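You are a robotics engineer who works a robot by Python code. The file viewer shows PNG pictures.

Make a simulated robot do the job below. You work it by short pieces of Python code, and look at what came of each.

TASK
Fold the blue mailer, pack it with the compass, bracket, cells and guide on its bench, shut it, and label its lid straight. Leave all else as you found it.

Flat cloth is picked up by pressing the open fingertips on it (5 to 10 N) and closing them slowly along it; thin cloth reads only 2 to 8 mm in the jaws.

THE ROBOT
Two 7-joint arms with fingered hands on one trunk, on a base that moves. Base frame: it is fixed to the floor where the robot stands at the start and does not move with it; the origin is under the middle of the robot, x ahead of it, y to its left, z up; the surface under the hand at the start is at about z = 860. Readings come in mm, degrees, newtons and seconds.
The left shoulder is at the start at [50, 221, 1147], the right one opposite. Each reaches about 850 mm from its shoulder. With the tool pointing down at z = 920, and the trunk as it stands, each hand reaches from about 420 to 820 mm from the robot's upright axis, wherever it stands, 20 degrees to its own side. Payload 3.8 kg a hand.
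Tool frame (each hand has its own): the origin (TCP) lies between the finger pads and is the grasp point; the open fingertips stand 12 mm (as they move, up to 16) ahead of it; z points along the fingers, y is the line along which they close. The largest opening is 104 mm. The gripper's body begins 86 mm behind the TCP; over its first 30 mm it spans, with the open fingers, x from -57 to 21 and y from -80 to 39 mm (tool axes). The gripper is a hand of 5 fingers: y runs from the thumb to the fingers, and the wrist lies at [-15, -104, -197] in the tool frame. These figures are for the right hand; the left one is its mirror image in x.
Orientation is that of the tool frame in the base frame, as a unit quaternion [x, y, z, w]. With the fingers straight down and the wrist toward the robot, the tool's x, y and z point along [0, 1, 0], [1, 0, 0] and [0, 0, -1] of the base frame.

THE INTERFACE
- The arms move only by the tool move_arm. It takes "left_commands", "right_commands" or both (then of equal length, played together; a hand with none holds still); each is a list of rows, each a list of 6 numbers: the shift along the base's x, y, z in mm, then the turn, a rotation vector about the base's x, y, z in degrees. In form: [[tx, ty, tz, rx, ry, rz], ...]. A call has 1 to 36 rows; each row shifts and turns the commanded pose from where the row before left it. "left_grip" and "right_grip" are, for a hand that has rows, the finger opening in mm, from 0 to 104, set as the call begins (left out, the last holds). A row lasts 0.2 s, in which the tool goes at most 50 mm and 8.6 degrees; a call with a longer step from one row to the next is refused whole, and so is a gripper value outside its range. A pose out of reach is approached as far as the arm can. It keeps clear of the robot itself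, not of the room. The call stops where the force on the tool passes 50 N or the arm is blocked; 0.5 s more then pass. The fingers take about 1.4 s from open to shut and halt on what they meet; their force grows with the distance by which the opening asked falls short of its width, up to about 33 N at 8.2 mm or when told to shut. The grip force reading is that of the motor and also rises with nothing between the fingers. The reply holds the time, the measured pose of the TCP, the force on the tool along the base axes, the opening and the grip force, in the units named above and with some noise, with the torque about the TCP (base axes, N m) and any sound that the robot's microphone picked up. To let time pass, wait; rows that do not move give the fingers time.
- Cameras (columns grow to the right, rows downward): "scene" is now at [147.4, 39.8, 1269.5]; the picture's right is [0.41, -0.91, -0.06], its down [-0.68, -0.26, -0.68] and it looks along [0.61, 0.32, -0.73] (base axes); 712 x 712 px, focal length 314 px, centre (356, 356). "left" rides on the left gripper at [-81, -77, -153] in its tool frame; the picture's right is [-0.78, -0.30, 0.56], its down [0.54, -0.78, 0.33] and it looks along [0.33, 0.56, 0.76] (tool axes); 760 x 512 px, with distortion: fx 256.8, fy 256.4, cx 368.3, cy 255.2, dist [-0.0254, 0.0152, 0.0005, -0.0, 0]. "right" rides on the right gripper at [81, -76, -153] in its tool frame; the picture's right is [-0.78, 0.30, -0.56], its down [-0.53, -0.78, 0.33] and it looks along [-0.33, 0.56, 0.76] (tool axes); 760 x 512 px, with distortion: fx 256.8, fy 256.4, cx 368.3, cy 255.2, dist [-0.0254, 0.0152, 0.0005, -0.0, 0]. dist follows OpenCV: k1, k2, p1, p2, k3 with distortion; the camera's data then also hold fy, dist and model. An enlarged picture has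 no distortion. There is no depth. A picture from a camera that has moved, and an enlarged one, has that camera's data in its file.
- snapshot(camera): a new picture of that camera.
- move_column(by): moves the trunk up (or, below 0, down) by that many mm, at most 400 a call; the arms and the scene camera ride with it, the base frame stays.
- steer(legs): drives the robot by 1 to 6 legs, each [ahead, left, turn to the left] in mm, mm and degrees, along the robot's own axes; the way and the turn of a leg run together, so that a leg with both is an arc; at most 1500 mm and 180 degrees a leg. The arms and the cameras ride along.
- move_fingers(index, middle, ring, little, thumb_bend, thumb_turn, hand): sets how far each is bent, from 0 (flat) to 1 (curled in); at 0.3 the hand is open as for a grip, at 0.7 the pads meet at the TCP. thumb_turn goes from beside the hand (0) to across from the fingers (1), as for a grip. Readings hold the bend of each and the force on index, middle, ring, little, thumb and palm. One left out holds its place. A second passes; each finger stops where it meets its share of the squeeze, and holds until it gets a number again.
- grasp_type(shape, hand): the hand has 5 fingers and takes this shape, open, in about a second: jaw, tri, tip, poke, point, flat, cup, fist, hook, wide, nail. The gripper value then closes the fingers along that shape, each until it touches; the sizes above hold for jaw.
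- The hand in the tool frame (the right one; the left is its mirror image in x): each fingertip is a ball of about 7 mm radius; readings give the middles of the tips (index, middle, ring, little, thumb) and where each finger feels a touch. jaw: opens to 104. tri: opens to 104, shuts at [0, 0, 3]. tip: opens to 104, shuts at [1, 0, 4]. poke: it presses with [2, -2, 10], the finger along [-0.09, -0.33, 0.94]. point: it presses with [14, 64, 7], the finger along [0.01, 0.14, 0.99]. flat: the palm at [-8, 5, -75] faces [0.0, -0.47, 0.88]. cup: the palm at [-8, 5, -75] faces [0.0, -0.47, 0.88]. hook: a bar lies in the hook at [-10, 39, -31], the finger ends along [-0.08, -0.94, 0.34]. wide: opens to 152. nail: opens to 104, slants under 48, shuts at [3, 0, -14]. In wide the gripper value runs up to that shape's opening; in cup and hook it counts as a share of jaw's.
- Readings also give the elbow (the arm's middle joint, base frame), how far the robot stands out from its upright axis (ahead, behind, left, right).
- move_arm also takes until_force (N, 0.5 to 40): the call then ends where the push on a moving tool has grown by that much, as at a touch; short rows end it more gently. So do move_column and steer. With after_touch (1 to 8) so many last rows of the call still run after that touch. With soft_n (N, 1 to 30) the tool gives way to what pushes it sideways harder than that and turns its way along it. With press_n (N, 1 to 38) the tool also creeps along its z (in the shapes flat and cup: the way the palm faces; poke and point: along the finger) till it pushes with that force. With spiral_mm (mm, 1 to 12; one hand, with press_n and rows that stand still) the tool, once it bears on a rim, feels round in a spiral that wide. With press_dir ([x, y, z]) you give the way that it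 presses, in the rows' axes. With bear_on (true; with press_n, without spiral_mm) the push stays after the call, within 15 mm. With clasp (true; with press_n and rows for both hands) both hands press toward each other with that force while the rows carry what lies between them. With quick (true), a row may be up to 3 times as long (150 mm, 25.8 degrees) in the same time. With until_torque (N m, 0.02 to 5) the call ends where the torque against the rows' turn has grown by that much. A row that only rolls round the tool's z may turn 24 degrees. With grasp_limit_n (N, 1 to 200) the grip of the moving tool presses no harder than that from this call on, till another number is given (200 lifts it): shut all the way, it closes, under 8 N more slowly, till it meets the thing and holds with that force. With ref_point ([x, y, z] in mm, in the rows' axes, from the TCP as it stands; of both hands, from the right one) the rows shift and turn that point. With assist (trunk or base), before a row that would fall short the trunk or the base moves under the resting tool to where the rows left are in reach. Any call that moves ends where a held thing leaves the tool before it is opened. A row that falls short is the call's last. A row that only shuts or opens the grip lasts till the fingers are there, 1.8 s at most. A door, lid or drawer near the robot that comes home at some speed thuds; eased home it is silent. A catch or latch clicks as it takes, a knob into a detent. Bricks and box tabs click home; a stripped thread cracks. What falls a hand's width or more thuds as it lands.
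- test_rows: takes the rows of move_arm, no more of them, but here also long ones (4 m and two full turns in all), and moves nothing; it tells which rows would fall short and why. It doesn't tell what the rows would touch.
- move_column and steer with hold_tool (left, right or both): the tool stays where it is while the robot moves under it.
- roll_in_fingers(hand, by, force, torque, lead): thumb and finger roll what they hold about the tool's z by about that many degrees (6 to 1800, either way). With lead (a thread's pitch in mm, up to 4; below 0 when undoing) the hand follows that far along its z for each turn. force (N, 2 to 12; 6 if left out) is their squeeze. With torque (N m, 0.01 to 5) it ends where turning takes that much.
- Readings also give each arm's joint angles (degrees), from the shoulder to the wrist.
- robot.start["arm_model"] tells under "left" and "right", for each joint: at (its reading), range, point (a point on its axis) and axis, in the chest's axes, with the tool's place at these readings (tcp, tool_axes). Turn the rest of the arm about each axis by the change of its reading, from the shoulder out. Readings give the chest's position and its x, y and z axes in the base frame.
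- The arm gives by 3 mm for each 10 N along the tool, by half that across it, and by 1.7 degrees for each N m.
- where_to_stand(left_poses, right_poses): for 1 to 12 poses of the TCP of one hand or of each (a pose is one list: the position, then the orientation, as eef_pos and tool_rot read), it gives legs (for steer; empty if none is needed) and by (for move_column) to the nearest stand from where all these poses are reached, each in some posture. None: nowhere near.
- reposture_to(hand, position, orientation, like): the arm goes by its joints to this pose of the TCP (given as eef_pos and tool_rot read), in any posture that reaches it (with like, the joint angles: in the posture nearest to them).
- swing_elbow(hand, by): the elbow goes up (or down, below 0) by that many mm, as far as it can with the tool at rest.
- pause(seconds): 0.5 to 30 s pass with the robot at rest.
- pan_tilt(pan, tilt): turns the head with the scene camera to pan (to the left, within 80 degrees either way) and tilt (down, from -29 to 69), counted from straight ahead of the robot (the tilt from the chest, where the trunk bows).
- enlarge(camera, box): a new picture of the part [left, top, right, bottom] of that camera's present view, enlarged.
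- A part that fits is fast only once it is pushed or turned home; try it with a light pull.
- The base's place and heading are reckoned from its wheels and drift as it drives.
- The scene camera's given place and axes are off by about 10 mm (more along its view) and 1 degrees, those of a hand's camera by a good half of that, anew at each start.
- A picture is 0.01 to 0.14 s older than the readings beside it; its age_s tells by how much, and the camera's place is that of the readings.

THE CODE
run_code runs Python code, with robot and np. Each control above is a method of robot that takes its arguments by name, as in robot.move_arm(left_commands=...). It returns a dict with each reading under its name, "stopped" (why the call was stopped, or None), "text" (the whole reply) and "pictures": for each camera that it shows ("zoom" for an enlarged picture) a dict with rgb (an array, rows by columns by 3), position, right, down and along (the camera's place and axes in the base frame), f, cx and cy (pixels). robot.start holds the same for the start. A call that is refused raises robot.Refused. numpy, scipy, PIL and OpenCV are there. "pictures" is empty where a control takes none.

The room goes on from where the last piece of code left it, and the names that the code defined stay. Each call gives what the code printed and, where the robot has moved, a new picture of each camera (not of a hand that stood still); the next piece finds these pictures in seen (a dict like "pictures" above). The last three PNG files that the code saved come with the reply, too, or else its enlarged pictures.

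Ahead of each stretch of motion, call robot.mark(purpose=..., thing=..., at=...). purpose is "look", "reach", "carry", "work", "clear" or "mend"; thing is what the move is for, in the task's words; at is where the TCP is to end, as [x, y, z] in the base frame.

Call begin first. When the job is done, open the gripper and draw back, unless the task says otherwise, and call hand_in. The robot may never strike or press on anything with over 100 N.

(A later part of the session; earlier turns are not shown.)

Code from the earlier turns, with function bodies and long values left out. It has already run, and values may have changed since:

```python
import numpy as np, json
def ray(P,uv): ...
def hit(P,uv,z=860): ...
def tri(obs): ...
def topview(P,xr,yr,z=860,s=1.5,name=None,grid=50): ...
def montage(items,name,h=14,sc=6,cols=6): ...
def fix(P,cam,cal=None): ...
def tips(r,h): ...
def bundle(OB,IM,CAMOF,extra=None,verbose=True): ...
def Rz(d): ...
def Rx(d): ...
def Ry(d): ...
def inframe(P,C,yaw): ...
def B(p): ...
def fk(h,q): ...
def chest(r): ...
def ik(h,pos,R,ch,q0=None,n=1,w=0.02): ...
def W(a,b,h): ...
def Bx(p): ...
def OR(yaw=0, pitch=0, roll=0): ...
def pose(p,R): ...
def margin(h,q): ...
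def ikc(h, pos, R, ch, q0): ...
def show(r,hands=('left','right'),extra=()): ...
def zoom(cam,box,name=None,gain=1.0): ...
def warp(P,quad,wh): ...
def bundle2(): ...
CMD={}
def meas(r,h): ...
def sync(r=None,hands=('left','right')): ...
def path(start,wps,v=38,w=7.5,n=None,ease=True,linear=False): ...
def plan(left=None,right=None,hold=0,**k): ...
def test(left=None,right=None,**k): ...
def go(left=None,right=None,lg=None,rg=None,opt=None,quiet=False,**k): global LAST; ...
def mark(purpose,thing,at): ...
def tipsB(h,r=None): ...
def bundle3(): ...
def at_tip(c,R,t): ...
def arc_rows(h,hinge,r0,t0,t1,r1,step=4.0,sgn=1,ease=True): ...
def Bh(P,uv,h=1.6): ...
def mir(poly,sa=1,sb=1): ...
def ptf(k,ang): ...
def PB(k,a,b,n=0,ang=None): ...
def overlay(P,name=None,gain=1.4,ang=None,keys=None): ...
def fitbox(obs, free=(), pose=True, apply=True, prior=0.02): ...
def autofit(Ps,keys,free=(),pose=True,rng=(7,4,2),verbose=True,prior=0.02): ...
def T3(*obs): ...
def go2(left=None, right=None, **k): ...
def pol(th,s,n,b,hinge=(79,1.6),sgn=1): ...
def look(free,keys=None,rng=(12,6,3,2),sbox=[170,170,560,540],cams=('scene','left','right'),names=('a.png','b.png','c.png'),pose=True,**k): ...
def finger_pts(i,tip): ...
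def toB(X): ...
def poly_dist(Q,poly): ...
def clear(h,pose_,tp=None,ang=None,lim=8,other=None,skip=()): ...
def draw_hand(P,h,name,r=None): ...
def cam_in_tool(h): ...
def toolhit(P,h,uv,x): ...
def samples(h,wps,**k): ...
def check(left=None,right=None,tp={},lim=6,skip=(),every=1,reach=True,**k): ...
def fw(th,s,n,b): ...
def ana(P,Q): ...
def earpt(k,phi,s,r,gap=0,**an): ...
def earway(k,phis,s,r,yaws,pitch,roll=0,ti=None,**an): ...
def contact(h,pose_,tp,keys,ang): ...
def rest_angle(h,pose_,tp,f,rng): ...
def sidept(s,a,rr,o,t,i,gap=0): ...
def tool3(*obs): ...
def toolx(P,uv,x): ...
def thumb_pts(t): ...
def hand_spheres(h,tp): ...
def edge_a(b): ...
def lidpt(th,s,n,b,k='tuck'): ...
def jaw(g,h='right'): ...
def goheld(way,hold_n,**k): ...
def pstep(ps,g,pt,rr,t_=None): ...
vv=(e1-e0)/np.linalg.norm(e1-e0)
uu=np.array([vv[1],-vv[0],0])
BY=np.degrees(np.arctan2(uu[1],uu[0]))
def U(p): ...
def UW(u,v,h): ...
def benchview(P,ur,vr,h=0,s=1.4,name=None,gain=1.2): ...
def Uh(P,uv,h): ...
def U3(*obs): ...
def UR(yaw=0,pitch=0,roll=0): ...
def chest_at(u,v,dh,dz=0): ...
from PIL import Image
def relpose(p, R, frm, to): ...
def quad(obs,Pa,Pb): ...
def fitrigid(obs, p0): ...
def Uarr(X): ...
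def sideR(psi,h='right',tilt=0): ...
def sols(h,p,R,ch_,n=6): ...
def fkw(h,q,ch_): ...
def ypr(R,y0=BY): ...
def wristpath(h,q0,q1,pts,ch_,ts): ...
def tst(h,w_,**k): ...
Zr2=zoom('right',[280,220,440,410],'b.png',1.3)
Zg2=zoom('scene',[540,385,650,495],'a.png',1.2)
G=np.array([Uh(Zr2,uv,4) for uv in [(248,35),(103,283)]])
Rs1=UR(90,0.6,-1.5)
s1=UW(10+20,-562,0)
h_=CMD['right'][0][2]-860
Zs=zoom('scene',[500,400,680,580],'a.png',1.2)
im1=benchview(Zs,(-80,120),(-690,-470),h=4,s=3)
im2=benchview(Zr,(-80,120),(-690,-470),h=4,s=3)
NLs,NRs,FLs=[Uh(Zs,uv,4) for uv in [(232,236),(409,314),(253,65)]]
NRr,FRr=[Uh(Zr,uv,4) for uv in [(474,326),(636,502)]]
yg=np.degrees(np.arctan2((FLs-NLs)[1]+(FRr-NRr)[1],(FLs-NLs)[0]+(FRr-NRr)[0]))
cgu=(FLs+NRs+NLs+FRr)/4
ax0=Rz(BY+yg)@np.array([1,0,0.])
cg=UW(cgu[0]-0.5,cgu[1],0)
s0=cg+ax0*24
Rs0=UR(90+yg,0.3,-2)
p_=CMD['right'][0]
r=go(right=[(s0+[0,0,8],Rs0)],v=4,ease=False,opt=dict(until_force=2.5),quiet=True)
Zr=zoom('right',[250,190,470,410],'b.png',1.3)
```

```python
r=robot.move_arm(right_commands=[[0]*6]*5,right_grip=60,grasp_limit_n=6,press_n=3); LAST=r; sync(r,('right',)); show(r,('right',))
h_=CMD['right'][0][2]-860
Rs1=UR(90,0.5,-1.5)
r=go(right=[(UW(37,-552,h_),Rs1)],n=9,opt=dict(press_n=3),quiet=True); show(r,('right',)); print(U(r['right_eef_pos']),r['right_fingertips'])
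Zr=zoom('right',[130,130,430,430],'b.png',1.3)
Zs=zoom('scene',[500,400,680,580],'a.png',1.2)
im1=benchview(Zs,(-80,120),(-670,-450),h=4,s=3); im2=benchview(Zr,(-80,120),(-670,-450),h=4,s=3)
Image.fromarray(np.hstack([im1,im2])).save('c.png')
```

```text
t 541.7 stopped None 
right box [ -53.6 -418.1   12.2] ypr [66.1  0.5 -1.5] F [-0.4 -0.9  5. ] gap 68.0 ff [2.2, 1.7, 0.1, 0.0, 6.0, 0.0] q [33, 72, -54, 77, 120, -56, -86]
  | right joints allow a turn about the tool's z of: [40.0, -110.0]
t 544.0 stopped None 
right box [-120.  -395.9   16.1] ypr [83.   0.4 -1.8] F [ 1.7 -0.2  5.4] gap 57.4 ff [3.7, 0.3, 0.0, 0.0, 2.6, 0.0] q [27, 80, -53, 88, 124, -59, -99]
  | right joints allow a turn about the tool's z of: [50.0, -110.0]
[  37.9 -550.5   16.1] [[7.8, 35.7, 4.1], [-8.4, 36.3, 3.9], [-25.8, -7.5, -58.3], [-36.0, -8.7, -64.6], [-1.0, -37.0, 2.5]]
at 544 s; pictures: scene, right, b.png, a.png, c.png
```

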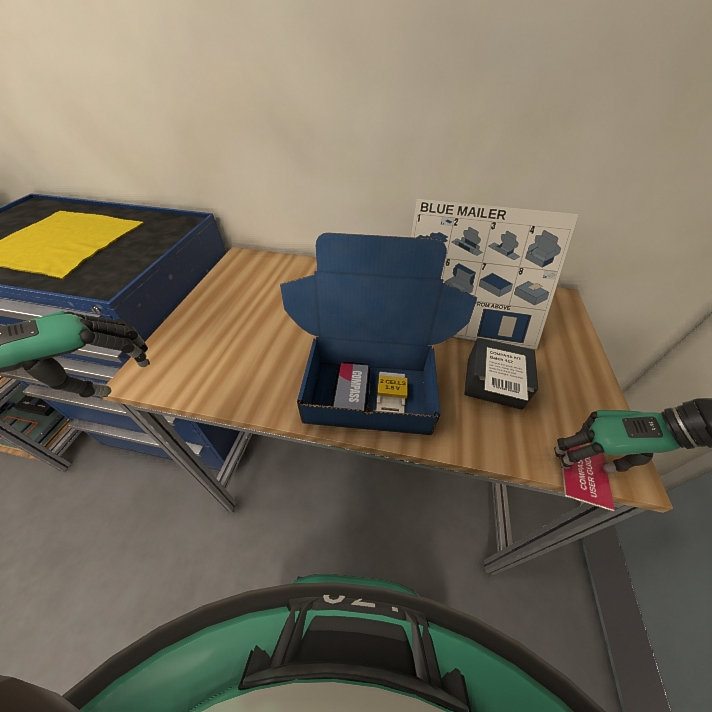

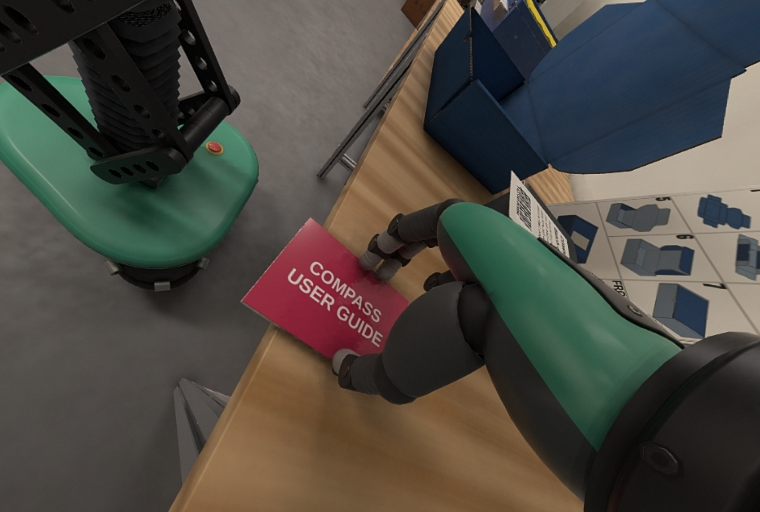

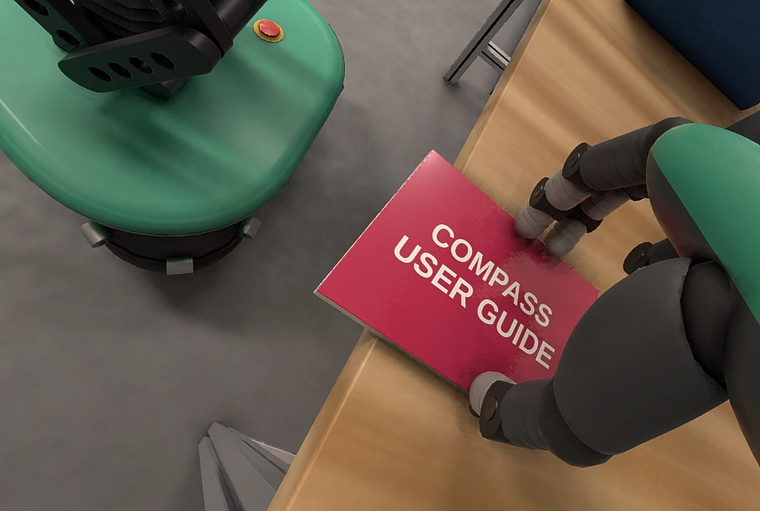

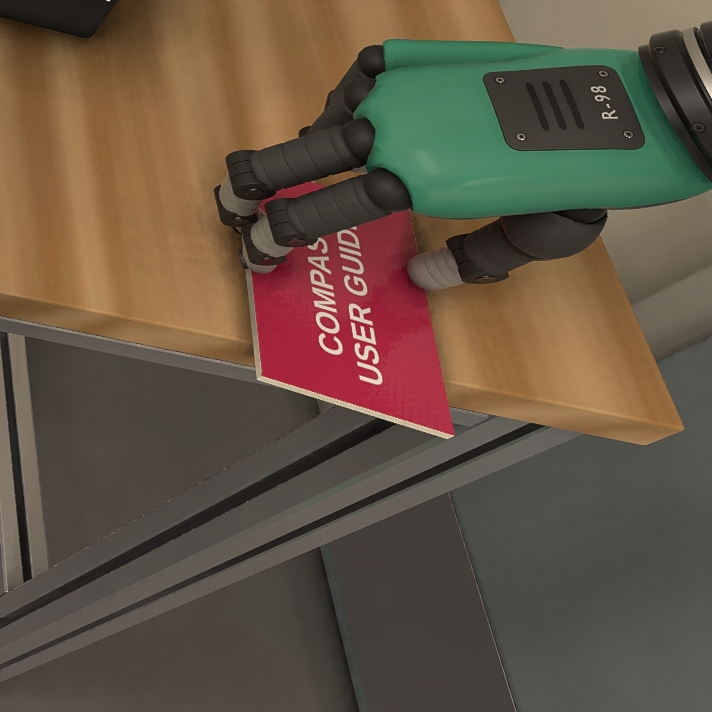

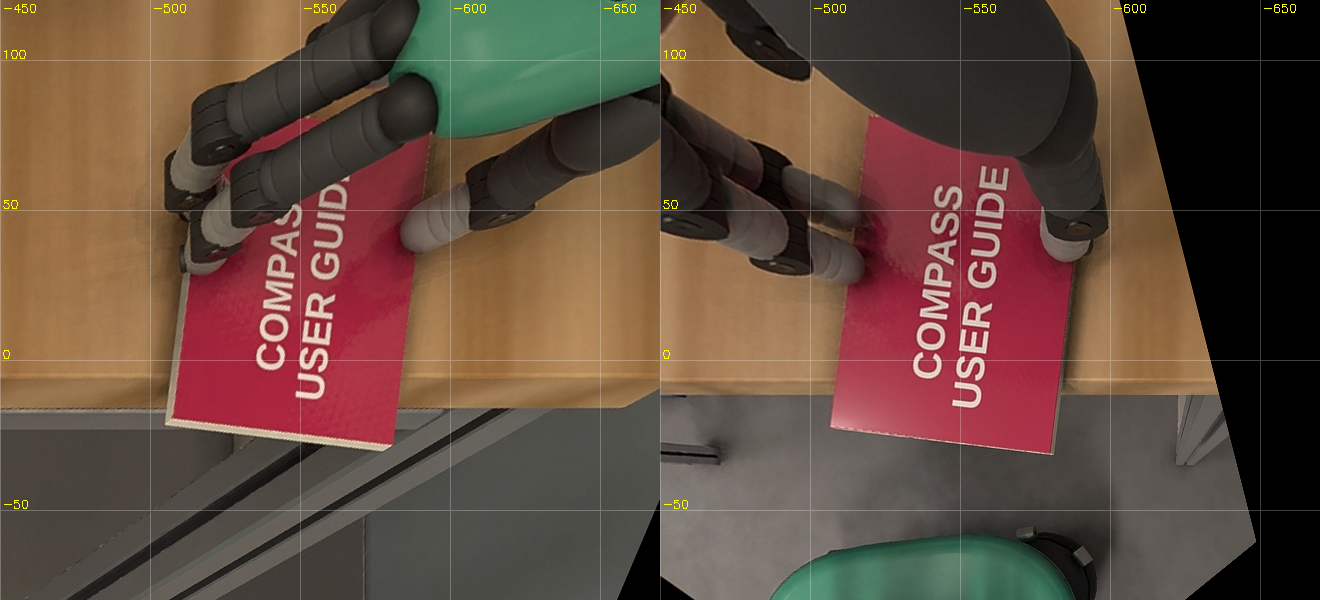

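```python
Rs0=UR(83,0.4,-2); p_=UW(42,-552,0)
mark('mend','guide',UW(27,-550,11))
r=go(right=[(p_+[0,0,19],Rs0)],rg=82,n=2,hold=1,quiet=True)
r=go(right=[(p_+[0,0,8],Rs0)],v=4,ease=False,opt=dict(until_force=2.5),quiet=True); show(r,('right',)); print(U(r['right_eef_pos']),[U(p).tolist() for p in tips(r,'right')])
h_=CMD['right'][0][2]-860-0.8
r=go(right=[(p_+[0,0,h_],Rs0)],rg=64,n=1,hold=3,opt=dict(grasp_limit_n=4),quiet=True); show(r,('right',))
r=go(right=[(UW(27,-550,h_),UR(93,0.4,-2))],n=5,quiet=True); show(r,('right',)); print(U(r['right_eef_pos']),r['right_fingertips'])
Zr=zoom('right',[130,130,430,430],'b.png',1.3)
Zs=zoom('scene',[500,400,680,580],'a.png',1.2)
im1=benchview(Zs,(-80,120),(-670,-450),h=4,s=3); im2=benchview(Zr,(-80,120),(-670,-450),h=4,s=3)
Image.fromarray(np.hstack([im1,im2])).save('c.png')
```

```text
t 546.1 stopped stopped in row 3 (right hand): the force on the tool changed by as much as was asked; the commanded pose now lies on the row's line, as far along as the tool got 
right box [-118.6 -399.    12.7] ypr [76.9  0.7 -1.7] F [-0.2 -0.2  1.9] gap 81.0 ff [0.0, 2.3, 0.1, 0.1, 0.0, 0.1] q [25, 82, -53, 89, 126, -54, -96]
  | right joints allow a turn about the tool's z of: [40.0, -120.0]
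  | stopped in row 3 (right hand): the force on the tool changed by as much as was asked; the commanded pose now lies on the row's line, as far along as the tool got
[  39.6 -553.4   12.7] [[36.8, -504.8, 9.0], [53.8, -506.3, 10.1], [62.2, -563.6, 69.7], [72.4, -566.3, 75.7], [34.3, -601.7, 9.0]]
t 547.5 stopped None 
right box [-114.9 -398.4   11.2] ypr [76.8  0.3 -1.9] F [-1.9  0.2  4.6] gap 68.3 ff [2.2, 2.2, 0.0, 0.0, 3.9, 0.0] q [25, 81, -53, 89, 125, -54, -94]
  | right joints allow a turn about the tool's z of: [40.0, -120.0]
t 549.0 stopped None 
right box [-129.9 -392.9   11.3] ypr [86.2  0.4 -2.2] F [ 1.3 -0.3  5.4] gap 67.4 ff [2.2, 2.7, 0.0, 0.0, 4.5, 0.1] q [25, 80, -53, 89, 124, -59, -101]
  | right joints allow a turn about the tool's z of: [50.0, -110.0]
[  27.7 -548.7   11.3] [[8.8, 41.4, 3.5], [-9.3, 41.7, 3.9], [-25.3, -5.5, -62.2], [-36.0, -6.5, -68.7], [-1.0, -41.9, 3.4]]
at 549 s; pictures: scene, right, b.png, a.png, c.png
```

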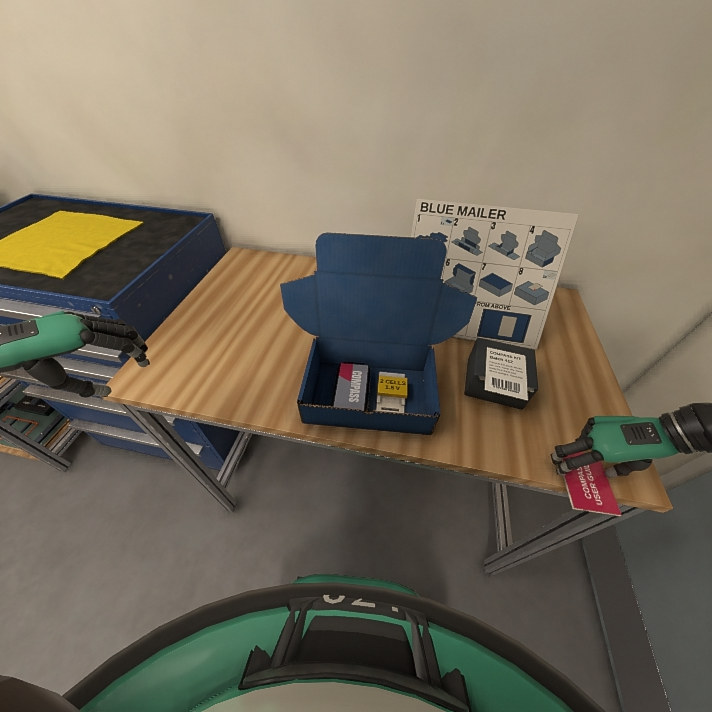

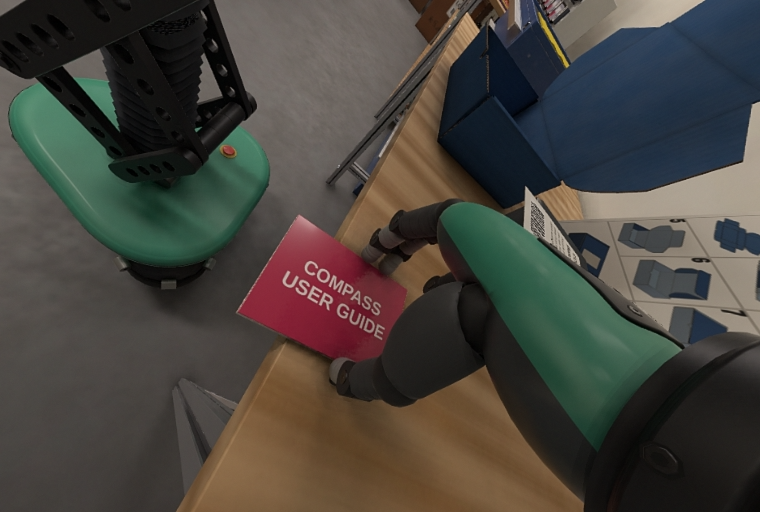

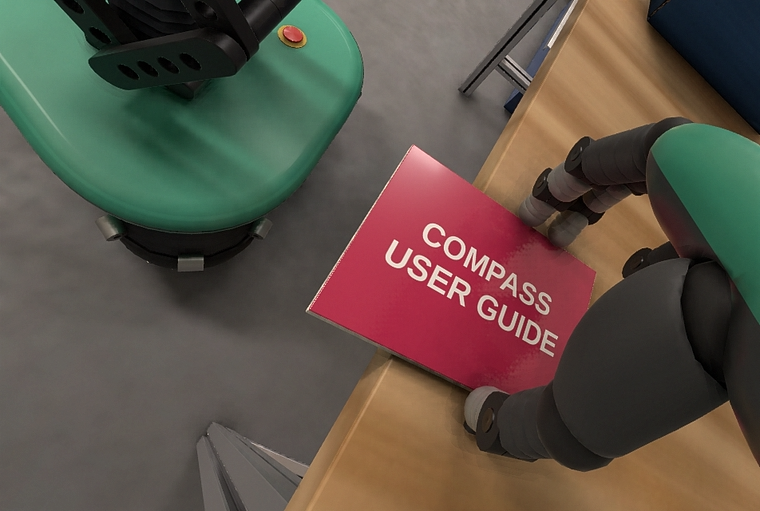

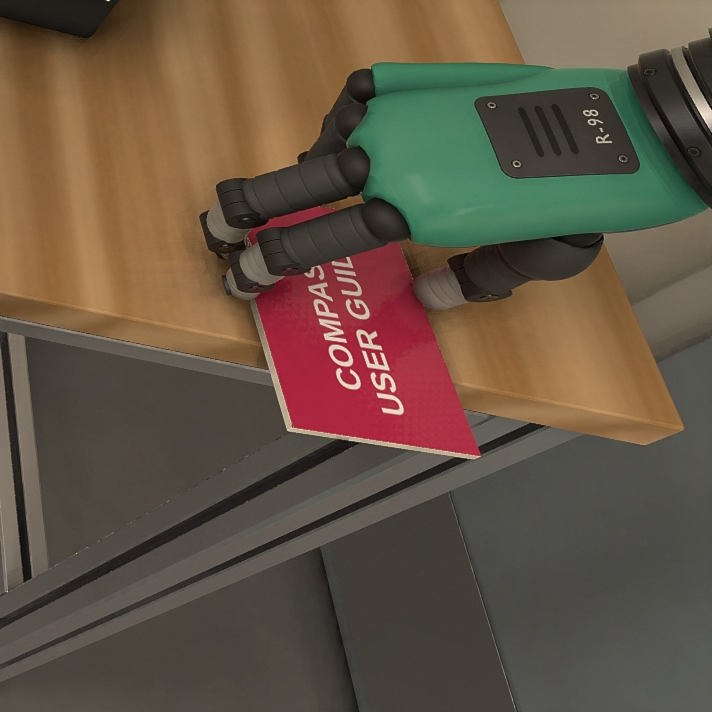

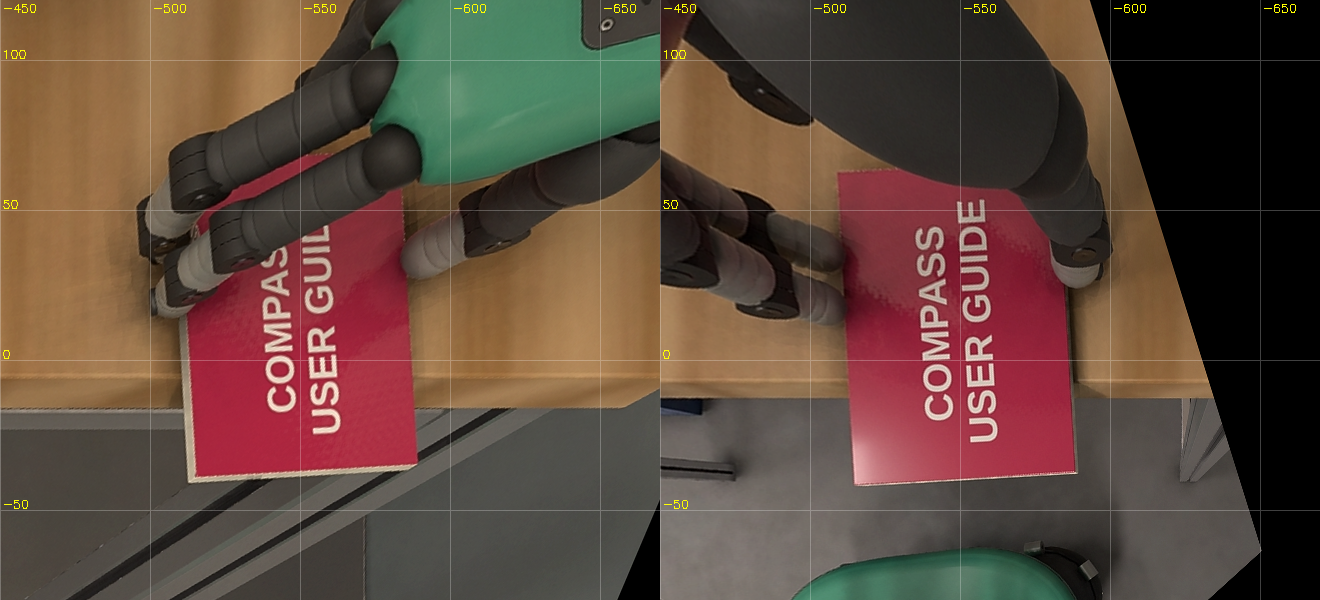

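```python
Rs2=UR(93.1,0.3,-1.2); pG=UW(-21,-550.6,5.2)
mark('reach','guide',pG)
r=go(right=[(CMD['right'][0]+[0,0,2.5],CMD['right'][1])],rg=88,n=1,hold=1,opt=dict(grasp_limit_n=10),quiet=True); show(r,('right',))
r=go2(right=[(UW(10,-549,16),Rs2),(UW(-22,-550.6,15),Rs2),(pG,Rs2)],n=7,quiet=True); show(r,('right',)); print(U(r['right_eef_pos']),[U(p).tolist() for p in tips(r,'right')])
Zr=zoom('right',[280,220,440,410],'b.png',1.3)
Zs=zoom('scene',[550,440,660,550],'a.png',1.2)
```

```text
t 549.9 stopped None 
right box [-128.7 -392.9   13.1] ypr [86.4  0.3 -1.9] F [1.  0.4 0.4] gap 76.8 ff [0.0, 0.1, 0.0, 0.0, 0.0, 0.0] q [25, 80, -53, 90, 123, -59, -101]
  | right joints allow a turn about the tool's z of: [50.0, -110.0]
t 551.8 stopped None 
right box [-176.9 -388.9    2. ] ypr [86.6  0.2 -1.4] F [-0.6  0.2 -0.2] gap 86.3 ff [0.0, 0.0, 0.0, 0.1, 0.0, 0.0] q [19, 88, -55, 97, 129, -52, -105]
  | right joints allow a turn about the tool's z of: [90.0, -120.0]
[ -19.4 -550.     2. ] [[-30.2, -499.7, -1.9], [-13.4, -498.5, -1.4], [5.2, -556.6, 58.7], [16.3, -557.6, 64.5], [-15.9, -601.9, -1.5]]
at 552 s; pictures: scene, right, b.png, a.png
```

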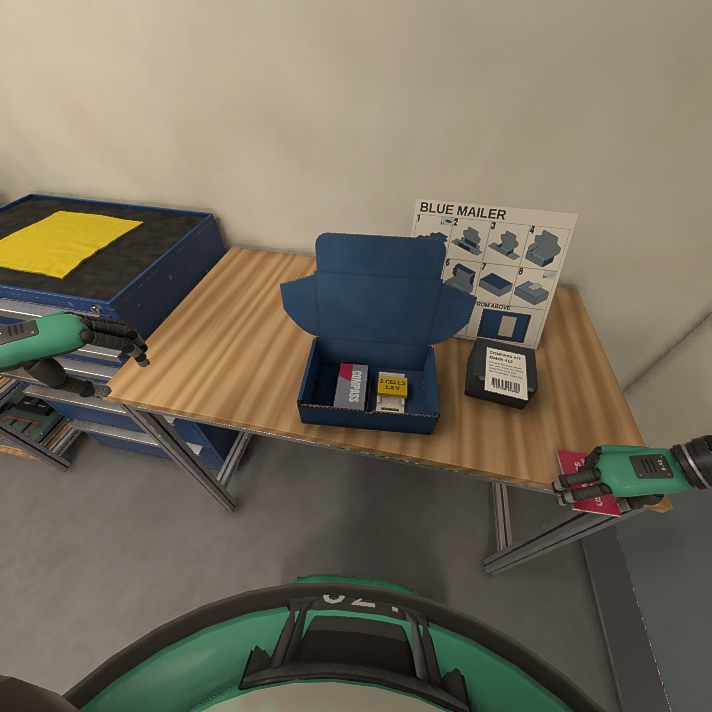

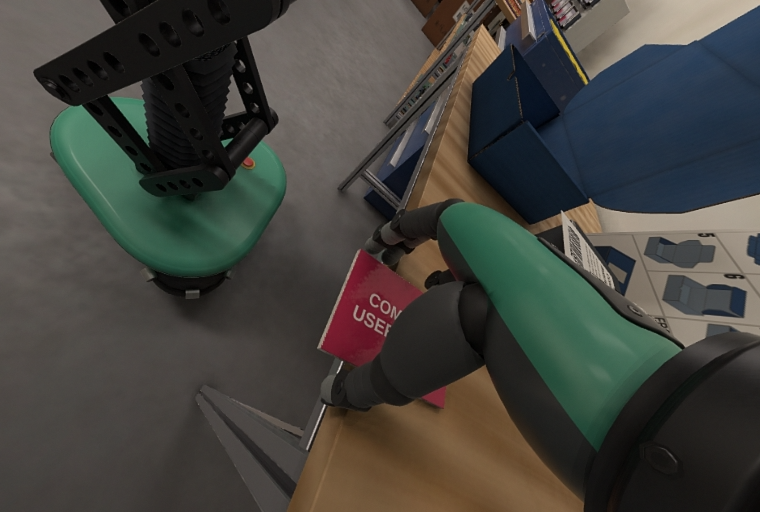

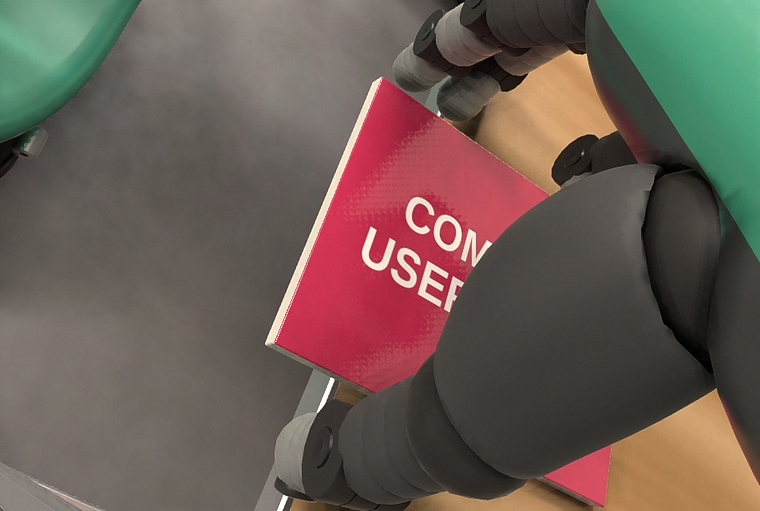

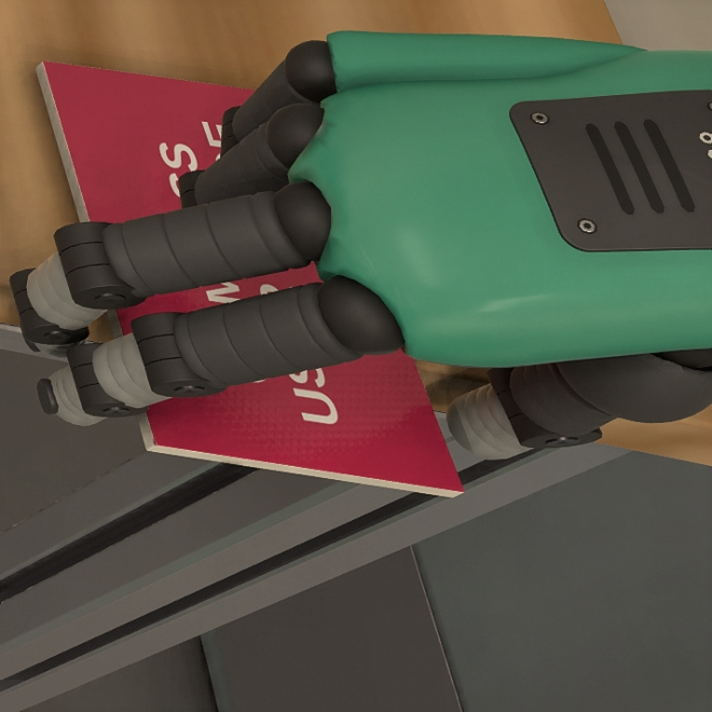

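```python
p_=CMD['right'][0]+[0,0,3.4]-uu*0.7
r=go(right=[(p_,Rs2)],rg=79,n=1,hold=1,quiet=True); T=np.array([U(p) for p in tips(r,'right')]); print(U(r['right_eef_pos']),T[[0,1,4]].tolist(),r['right_finger forces'])
hm=T[[0,1,4],2].mean()
if 0.8<hm<3.2:
    r=robot.move_arm(right_commands=[[0]*6],right_grip=64,grasp_limit_n=9); LAST=r; show(r,('right',))
    T=np.array([U(p) for p in tips(r,'right')]); print(T[[0,1,4]].tolist(),r['right_fingertips'])
Zr=zoom('right',[280,220,440,410],'b.png',1.3)
Zs=zoom('scene',[550,440,660,550],'a.png',1.2)
```

```text
[ -19.7 -551.4    7.6] [[-30.9, -505.7, 3.8], [-13.1, -504.2, 3.9], [-17.6, -596.5, 5.2]] [0.1, 0.0, 0.0, 0.0, 0.1, 0.0]
at 553 s; pictures: scene, right, b.png, a.png
```

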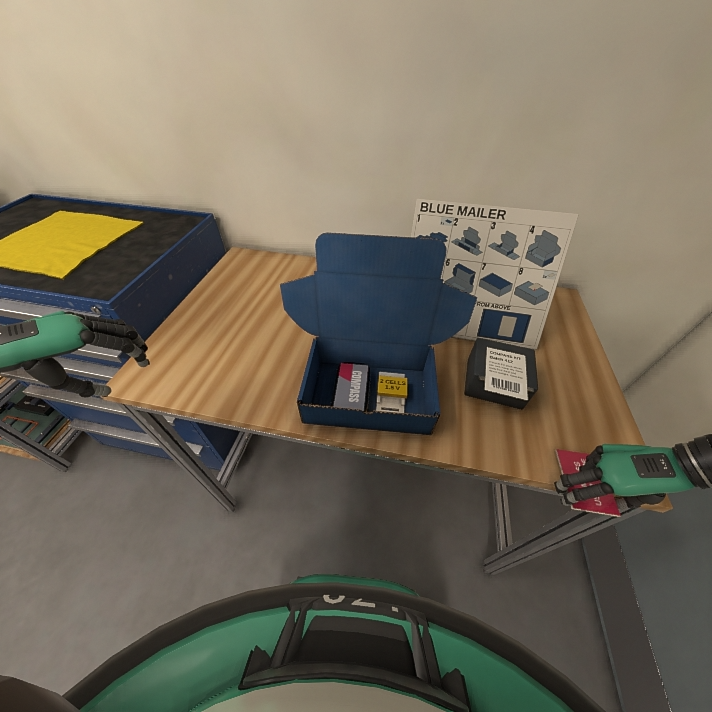

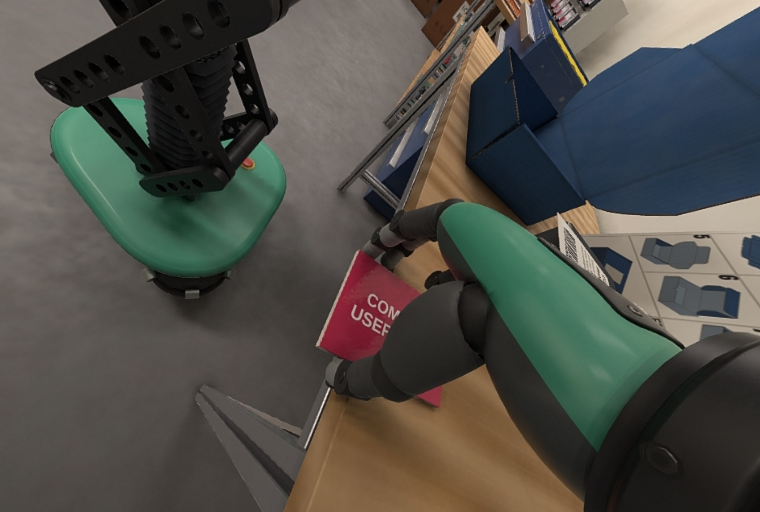

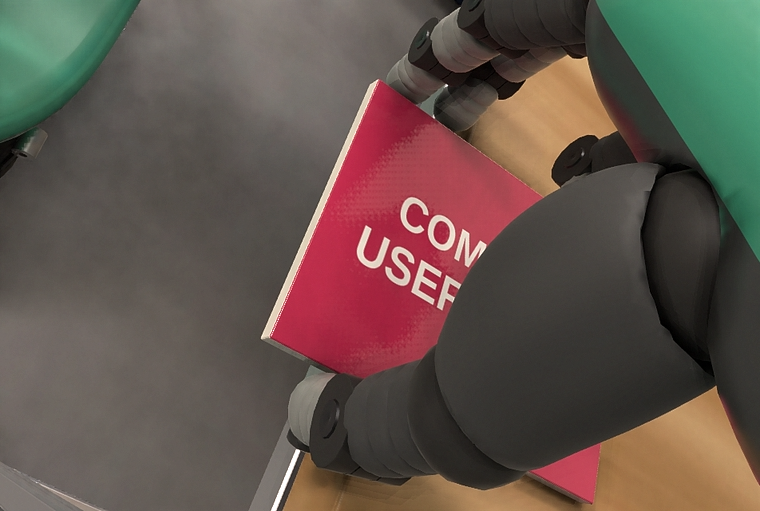

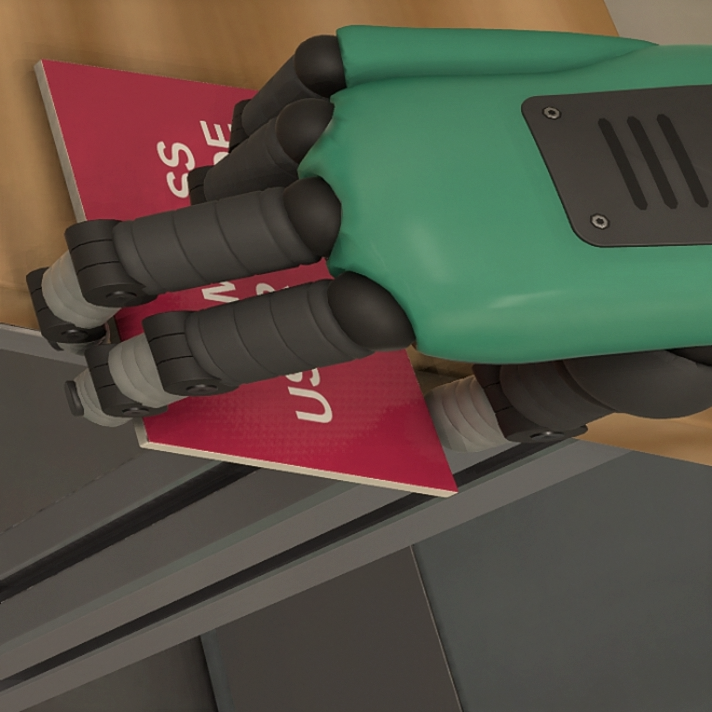

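```python
r=robot.pause(seconds=0.5); LAST=r; T=np.array([U(p) for p in tips(r,'right')]); print(U(r['right_eef_pos']),U(CMD['right'][0]),T[[0,1,4]].tolist(),r['right_finger forces'],r['right_fingertips'])
print(U3((Zs,(457,492)),(Zr,(272,338))),U3((Zs,(146,441)),(Zr,(378,80))))
print(Uh(Zr,(272,338),4),Uh(Zr,(378,80),4))
```

```text
[ -19.7 -551.5    7.3] [ -21.7 -550.6    8.6] [[-30.8, -504.9, 3.4], [-13.0, -504.3, 3.6], [-17.1, -598.4, 4.9]] [0.0, 0.0, 0.1, 0.0, 0.1, 0.0] [[8.8, 47.1, 3.8], [-9.0, 46.8, 4.0], [-24.8, -6.9, -55.7], [-36.7, -8.0, -62.6], [-0.2, -46.9, 2.3]]
(array([ -36.5, -586.7,    4.3]), array([0.5, 0.5])) (array([ -40.1, -512.8,    3.8]), array([0.8, 0.8]))
[ -36.9 -586.7    4. ] [ -41.1 -513.2    4. ]
at 553 s; pictures: scene
```

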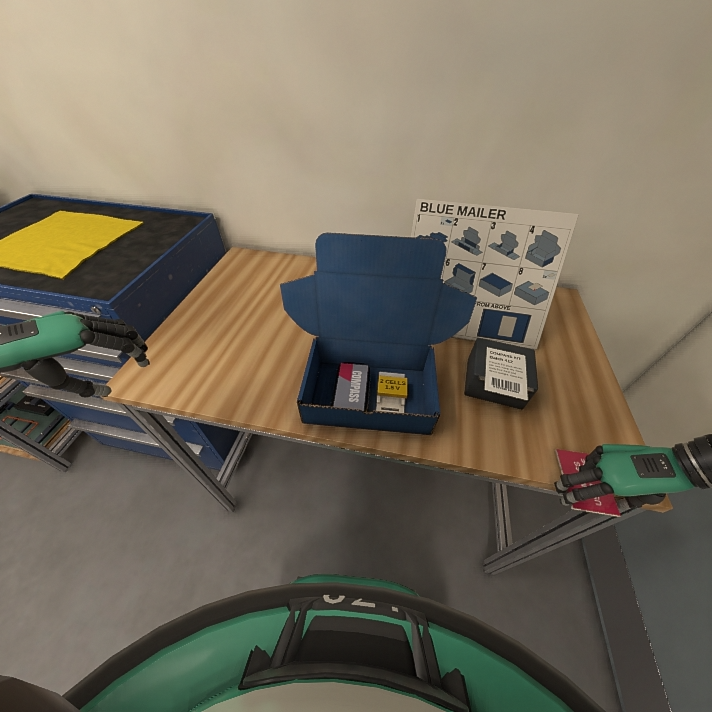

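```python
Rs2=UR(93.1,0.7,-1.2)
p_=CMD['right'][0]+[0,0,-1.7]+vv*1.0
r=go(right=[(p_,Rs2)],n=2,hold=1,quiet=True); T=np.array([U(p) for p in tips(r,'right')]); print(U(r['right_eef_pos']),T[[0,1,4]].tolist(),r['right_finger forces'])
hm=T[[0,1,4],2].mean()
if 0.3<hm<3.0:
    r=robot.move_arm(right_commands=[[0]*6],right_grip=64,grasp_limit_n=9); LAST=r; show(r,('right',))
    T=np.array([U(p) for p in tips(r,'right')]); print(T[[0,1,4]].tolist(),r['right_fingertips'])
Zr=zoom('right',[280,220,440,410],'b.png',1.3)
Zs=zoom('scene',[550,440,660,550],'a.png',1.2)
```

```text
[ -21.2 -549.9    3.3] [[-32.4, -503.3, -0.1], [-14.6, -502.6, 0.0], [-18.4, -596.7, 0.5]] [0.0, 0.1, 0.0, 0.0, 0.0, 0.0]
at 554 s; pictures: scene, b.png, a.png
```

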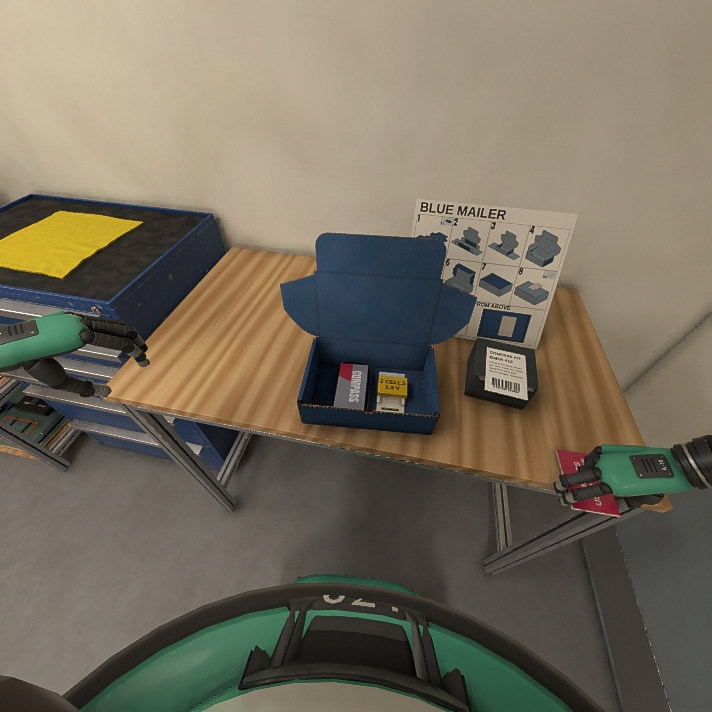

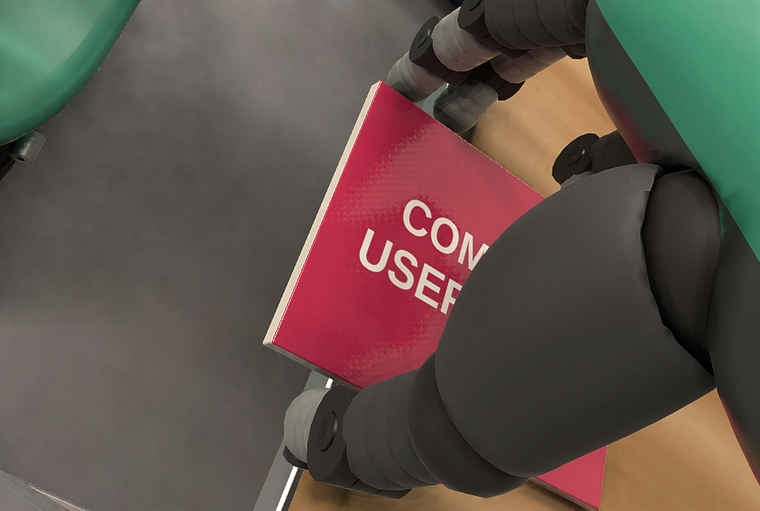

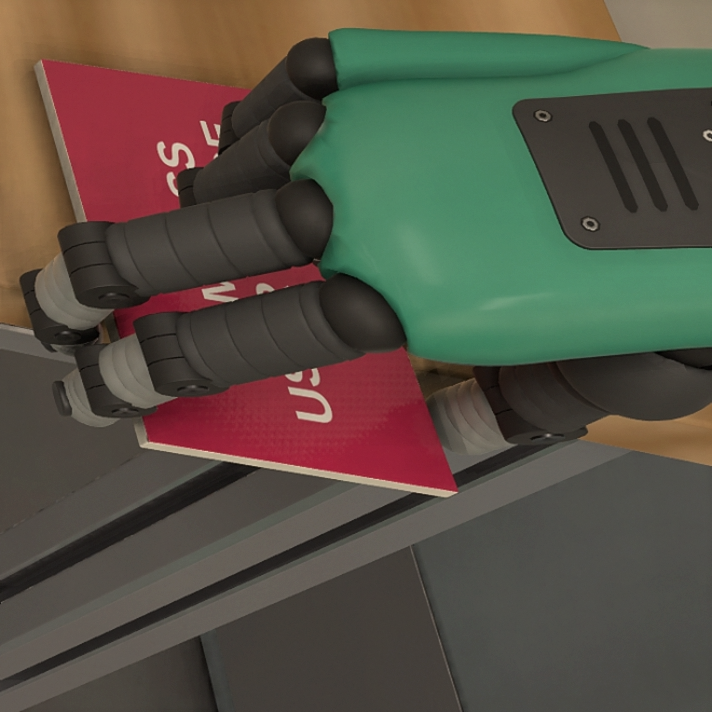

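```python
r=robot.move_arm(right_commands=[[0]*6],right_grip=64,grasp_limit_n=9); LAST=r; show(r,('right',))
T=np.array([U(p) for p in tips(r,'right')]); print(T[[0,1,4]].tolist(),r['right_fingertips'])
Zr=zoom('right',[280,220,440,410],'b.png',1.3)
Zs=zoom('scene',[550,440,660,550],'a.png',1.2)
```

```text
t 555.4 stopped None 
right box [-178.5 -388.6    3.3] ypr [86.6  0.7 -1.1] F [ 0.1 -0.1 -0.2] gap 68.8 ff [4.2, 4.5, 0.1, 0.0, 8.7, 0.0] q [19, 88, -55, 97, 130, -52, -106]
  | right joints allow a turn about the tool's z of: [100.0, -120.0]
[[-30.2, -508.8, -0.1], [-15.2, -507.8, 0.3], [-19.1, -592.4, -0.2]] [[7.0, 41.5, 3.7], [-8.0, 41.7, 3.6], [-25.2, -7.7, -60.3], [-36.0, -6.9, -66.3], [0.4, -42.6, 3.0]]
at 555 s; pictures: scene, right, b.png, a.png
```

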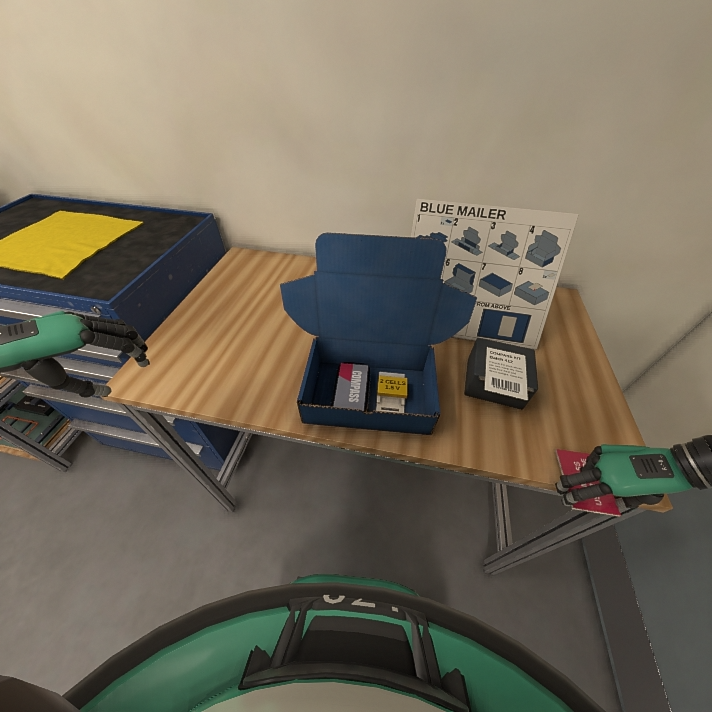

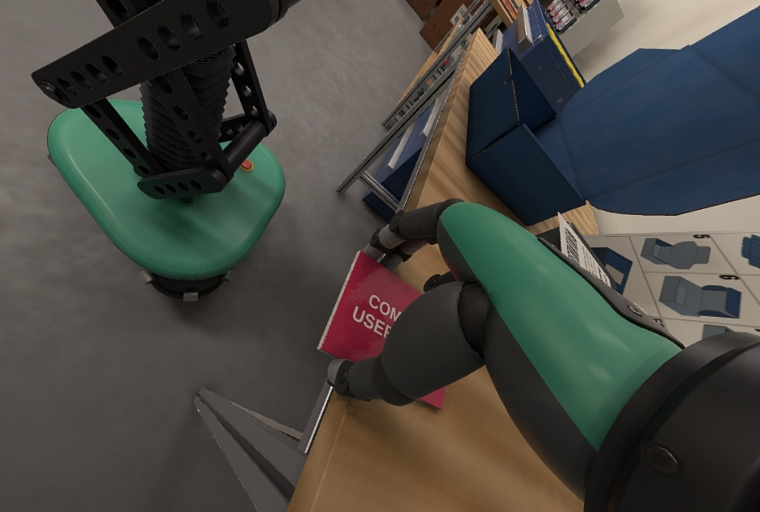

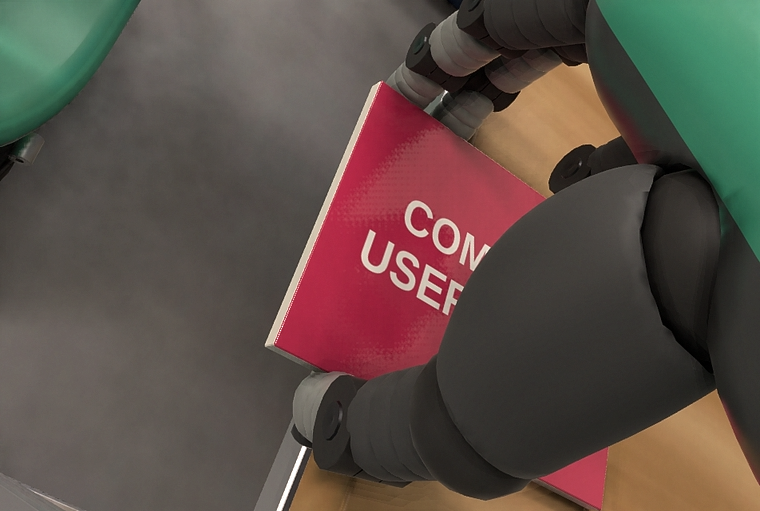

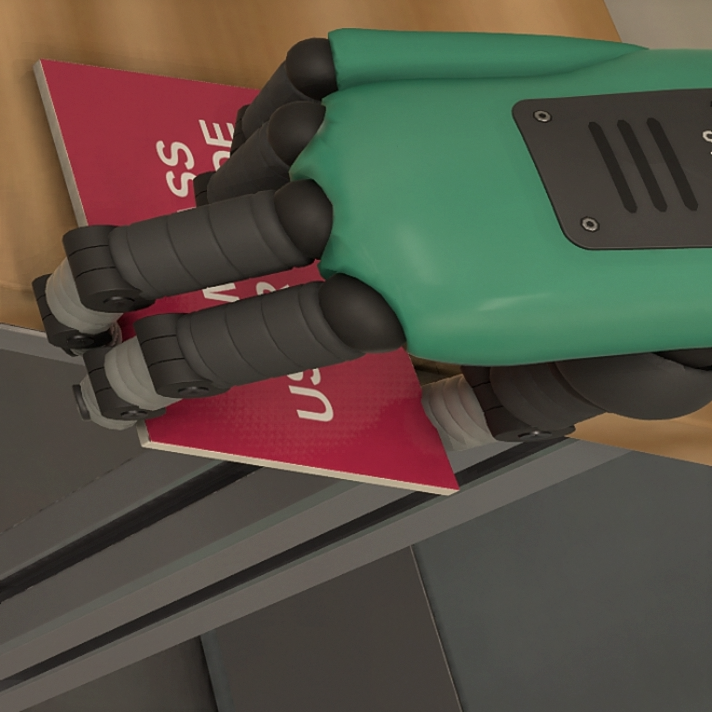

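```python
p_=CMD['right'][0]
mark('carry','guide',W(-28,25,38))
r=go(right=[(p_+[0,0,13],Rs2),(p_+[0,0,26]+uu*22,UR(92,0.5,-5)),(p_+[0,0,45]+uu*50+vv*8,UR(92,0.5,-8))],n=6,quiet=True); show(r,('right',)); print(r['right_fingertips'])
Zr=zoom('right',[280,220,440,410],'b.png',1.3)
Zs=zoom('scene',[540,400,670,530],'a.png',1.2)
```

```text
t 557.0 stopped None 
right box [-126.6 -386.    49.5] ypr [85.6  0.2 -7.7] F [-0.6 -0.2 -0.5] gap 68.8 ff [4.5, 4.3, 0.0, 0.1, 8.7, 0.1] q [23, 89, -51, 99, 128, -52, -102]
  | right joints allow a turn about the tool's z of: [90.0, -120.0]
[[7.0, 41.5, 3.7], [-8.0, 41.3, 4.0], [-24.8, -3.9, -65.9], [-36.9, -6.5, -70.8], [0.4, -42.6, 3.0]]
at 557 s; pictures: scene, right, b.png, a.png
```

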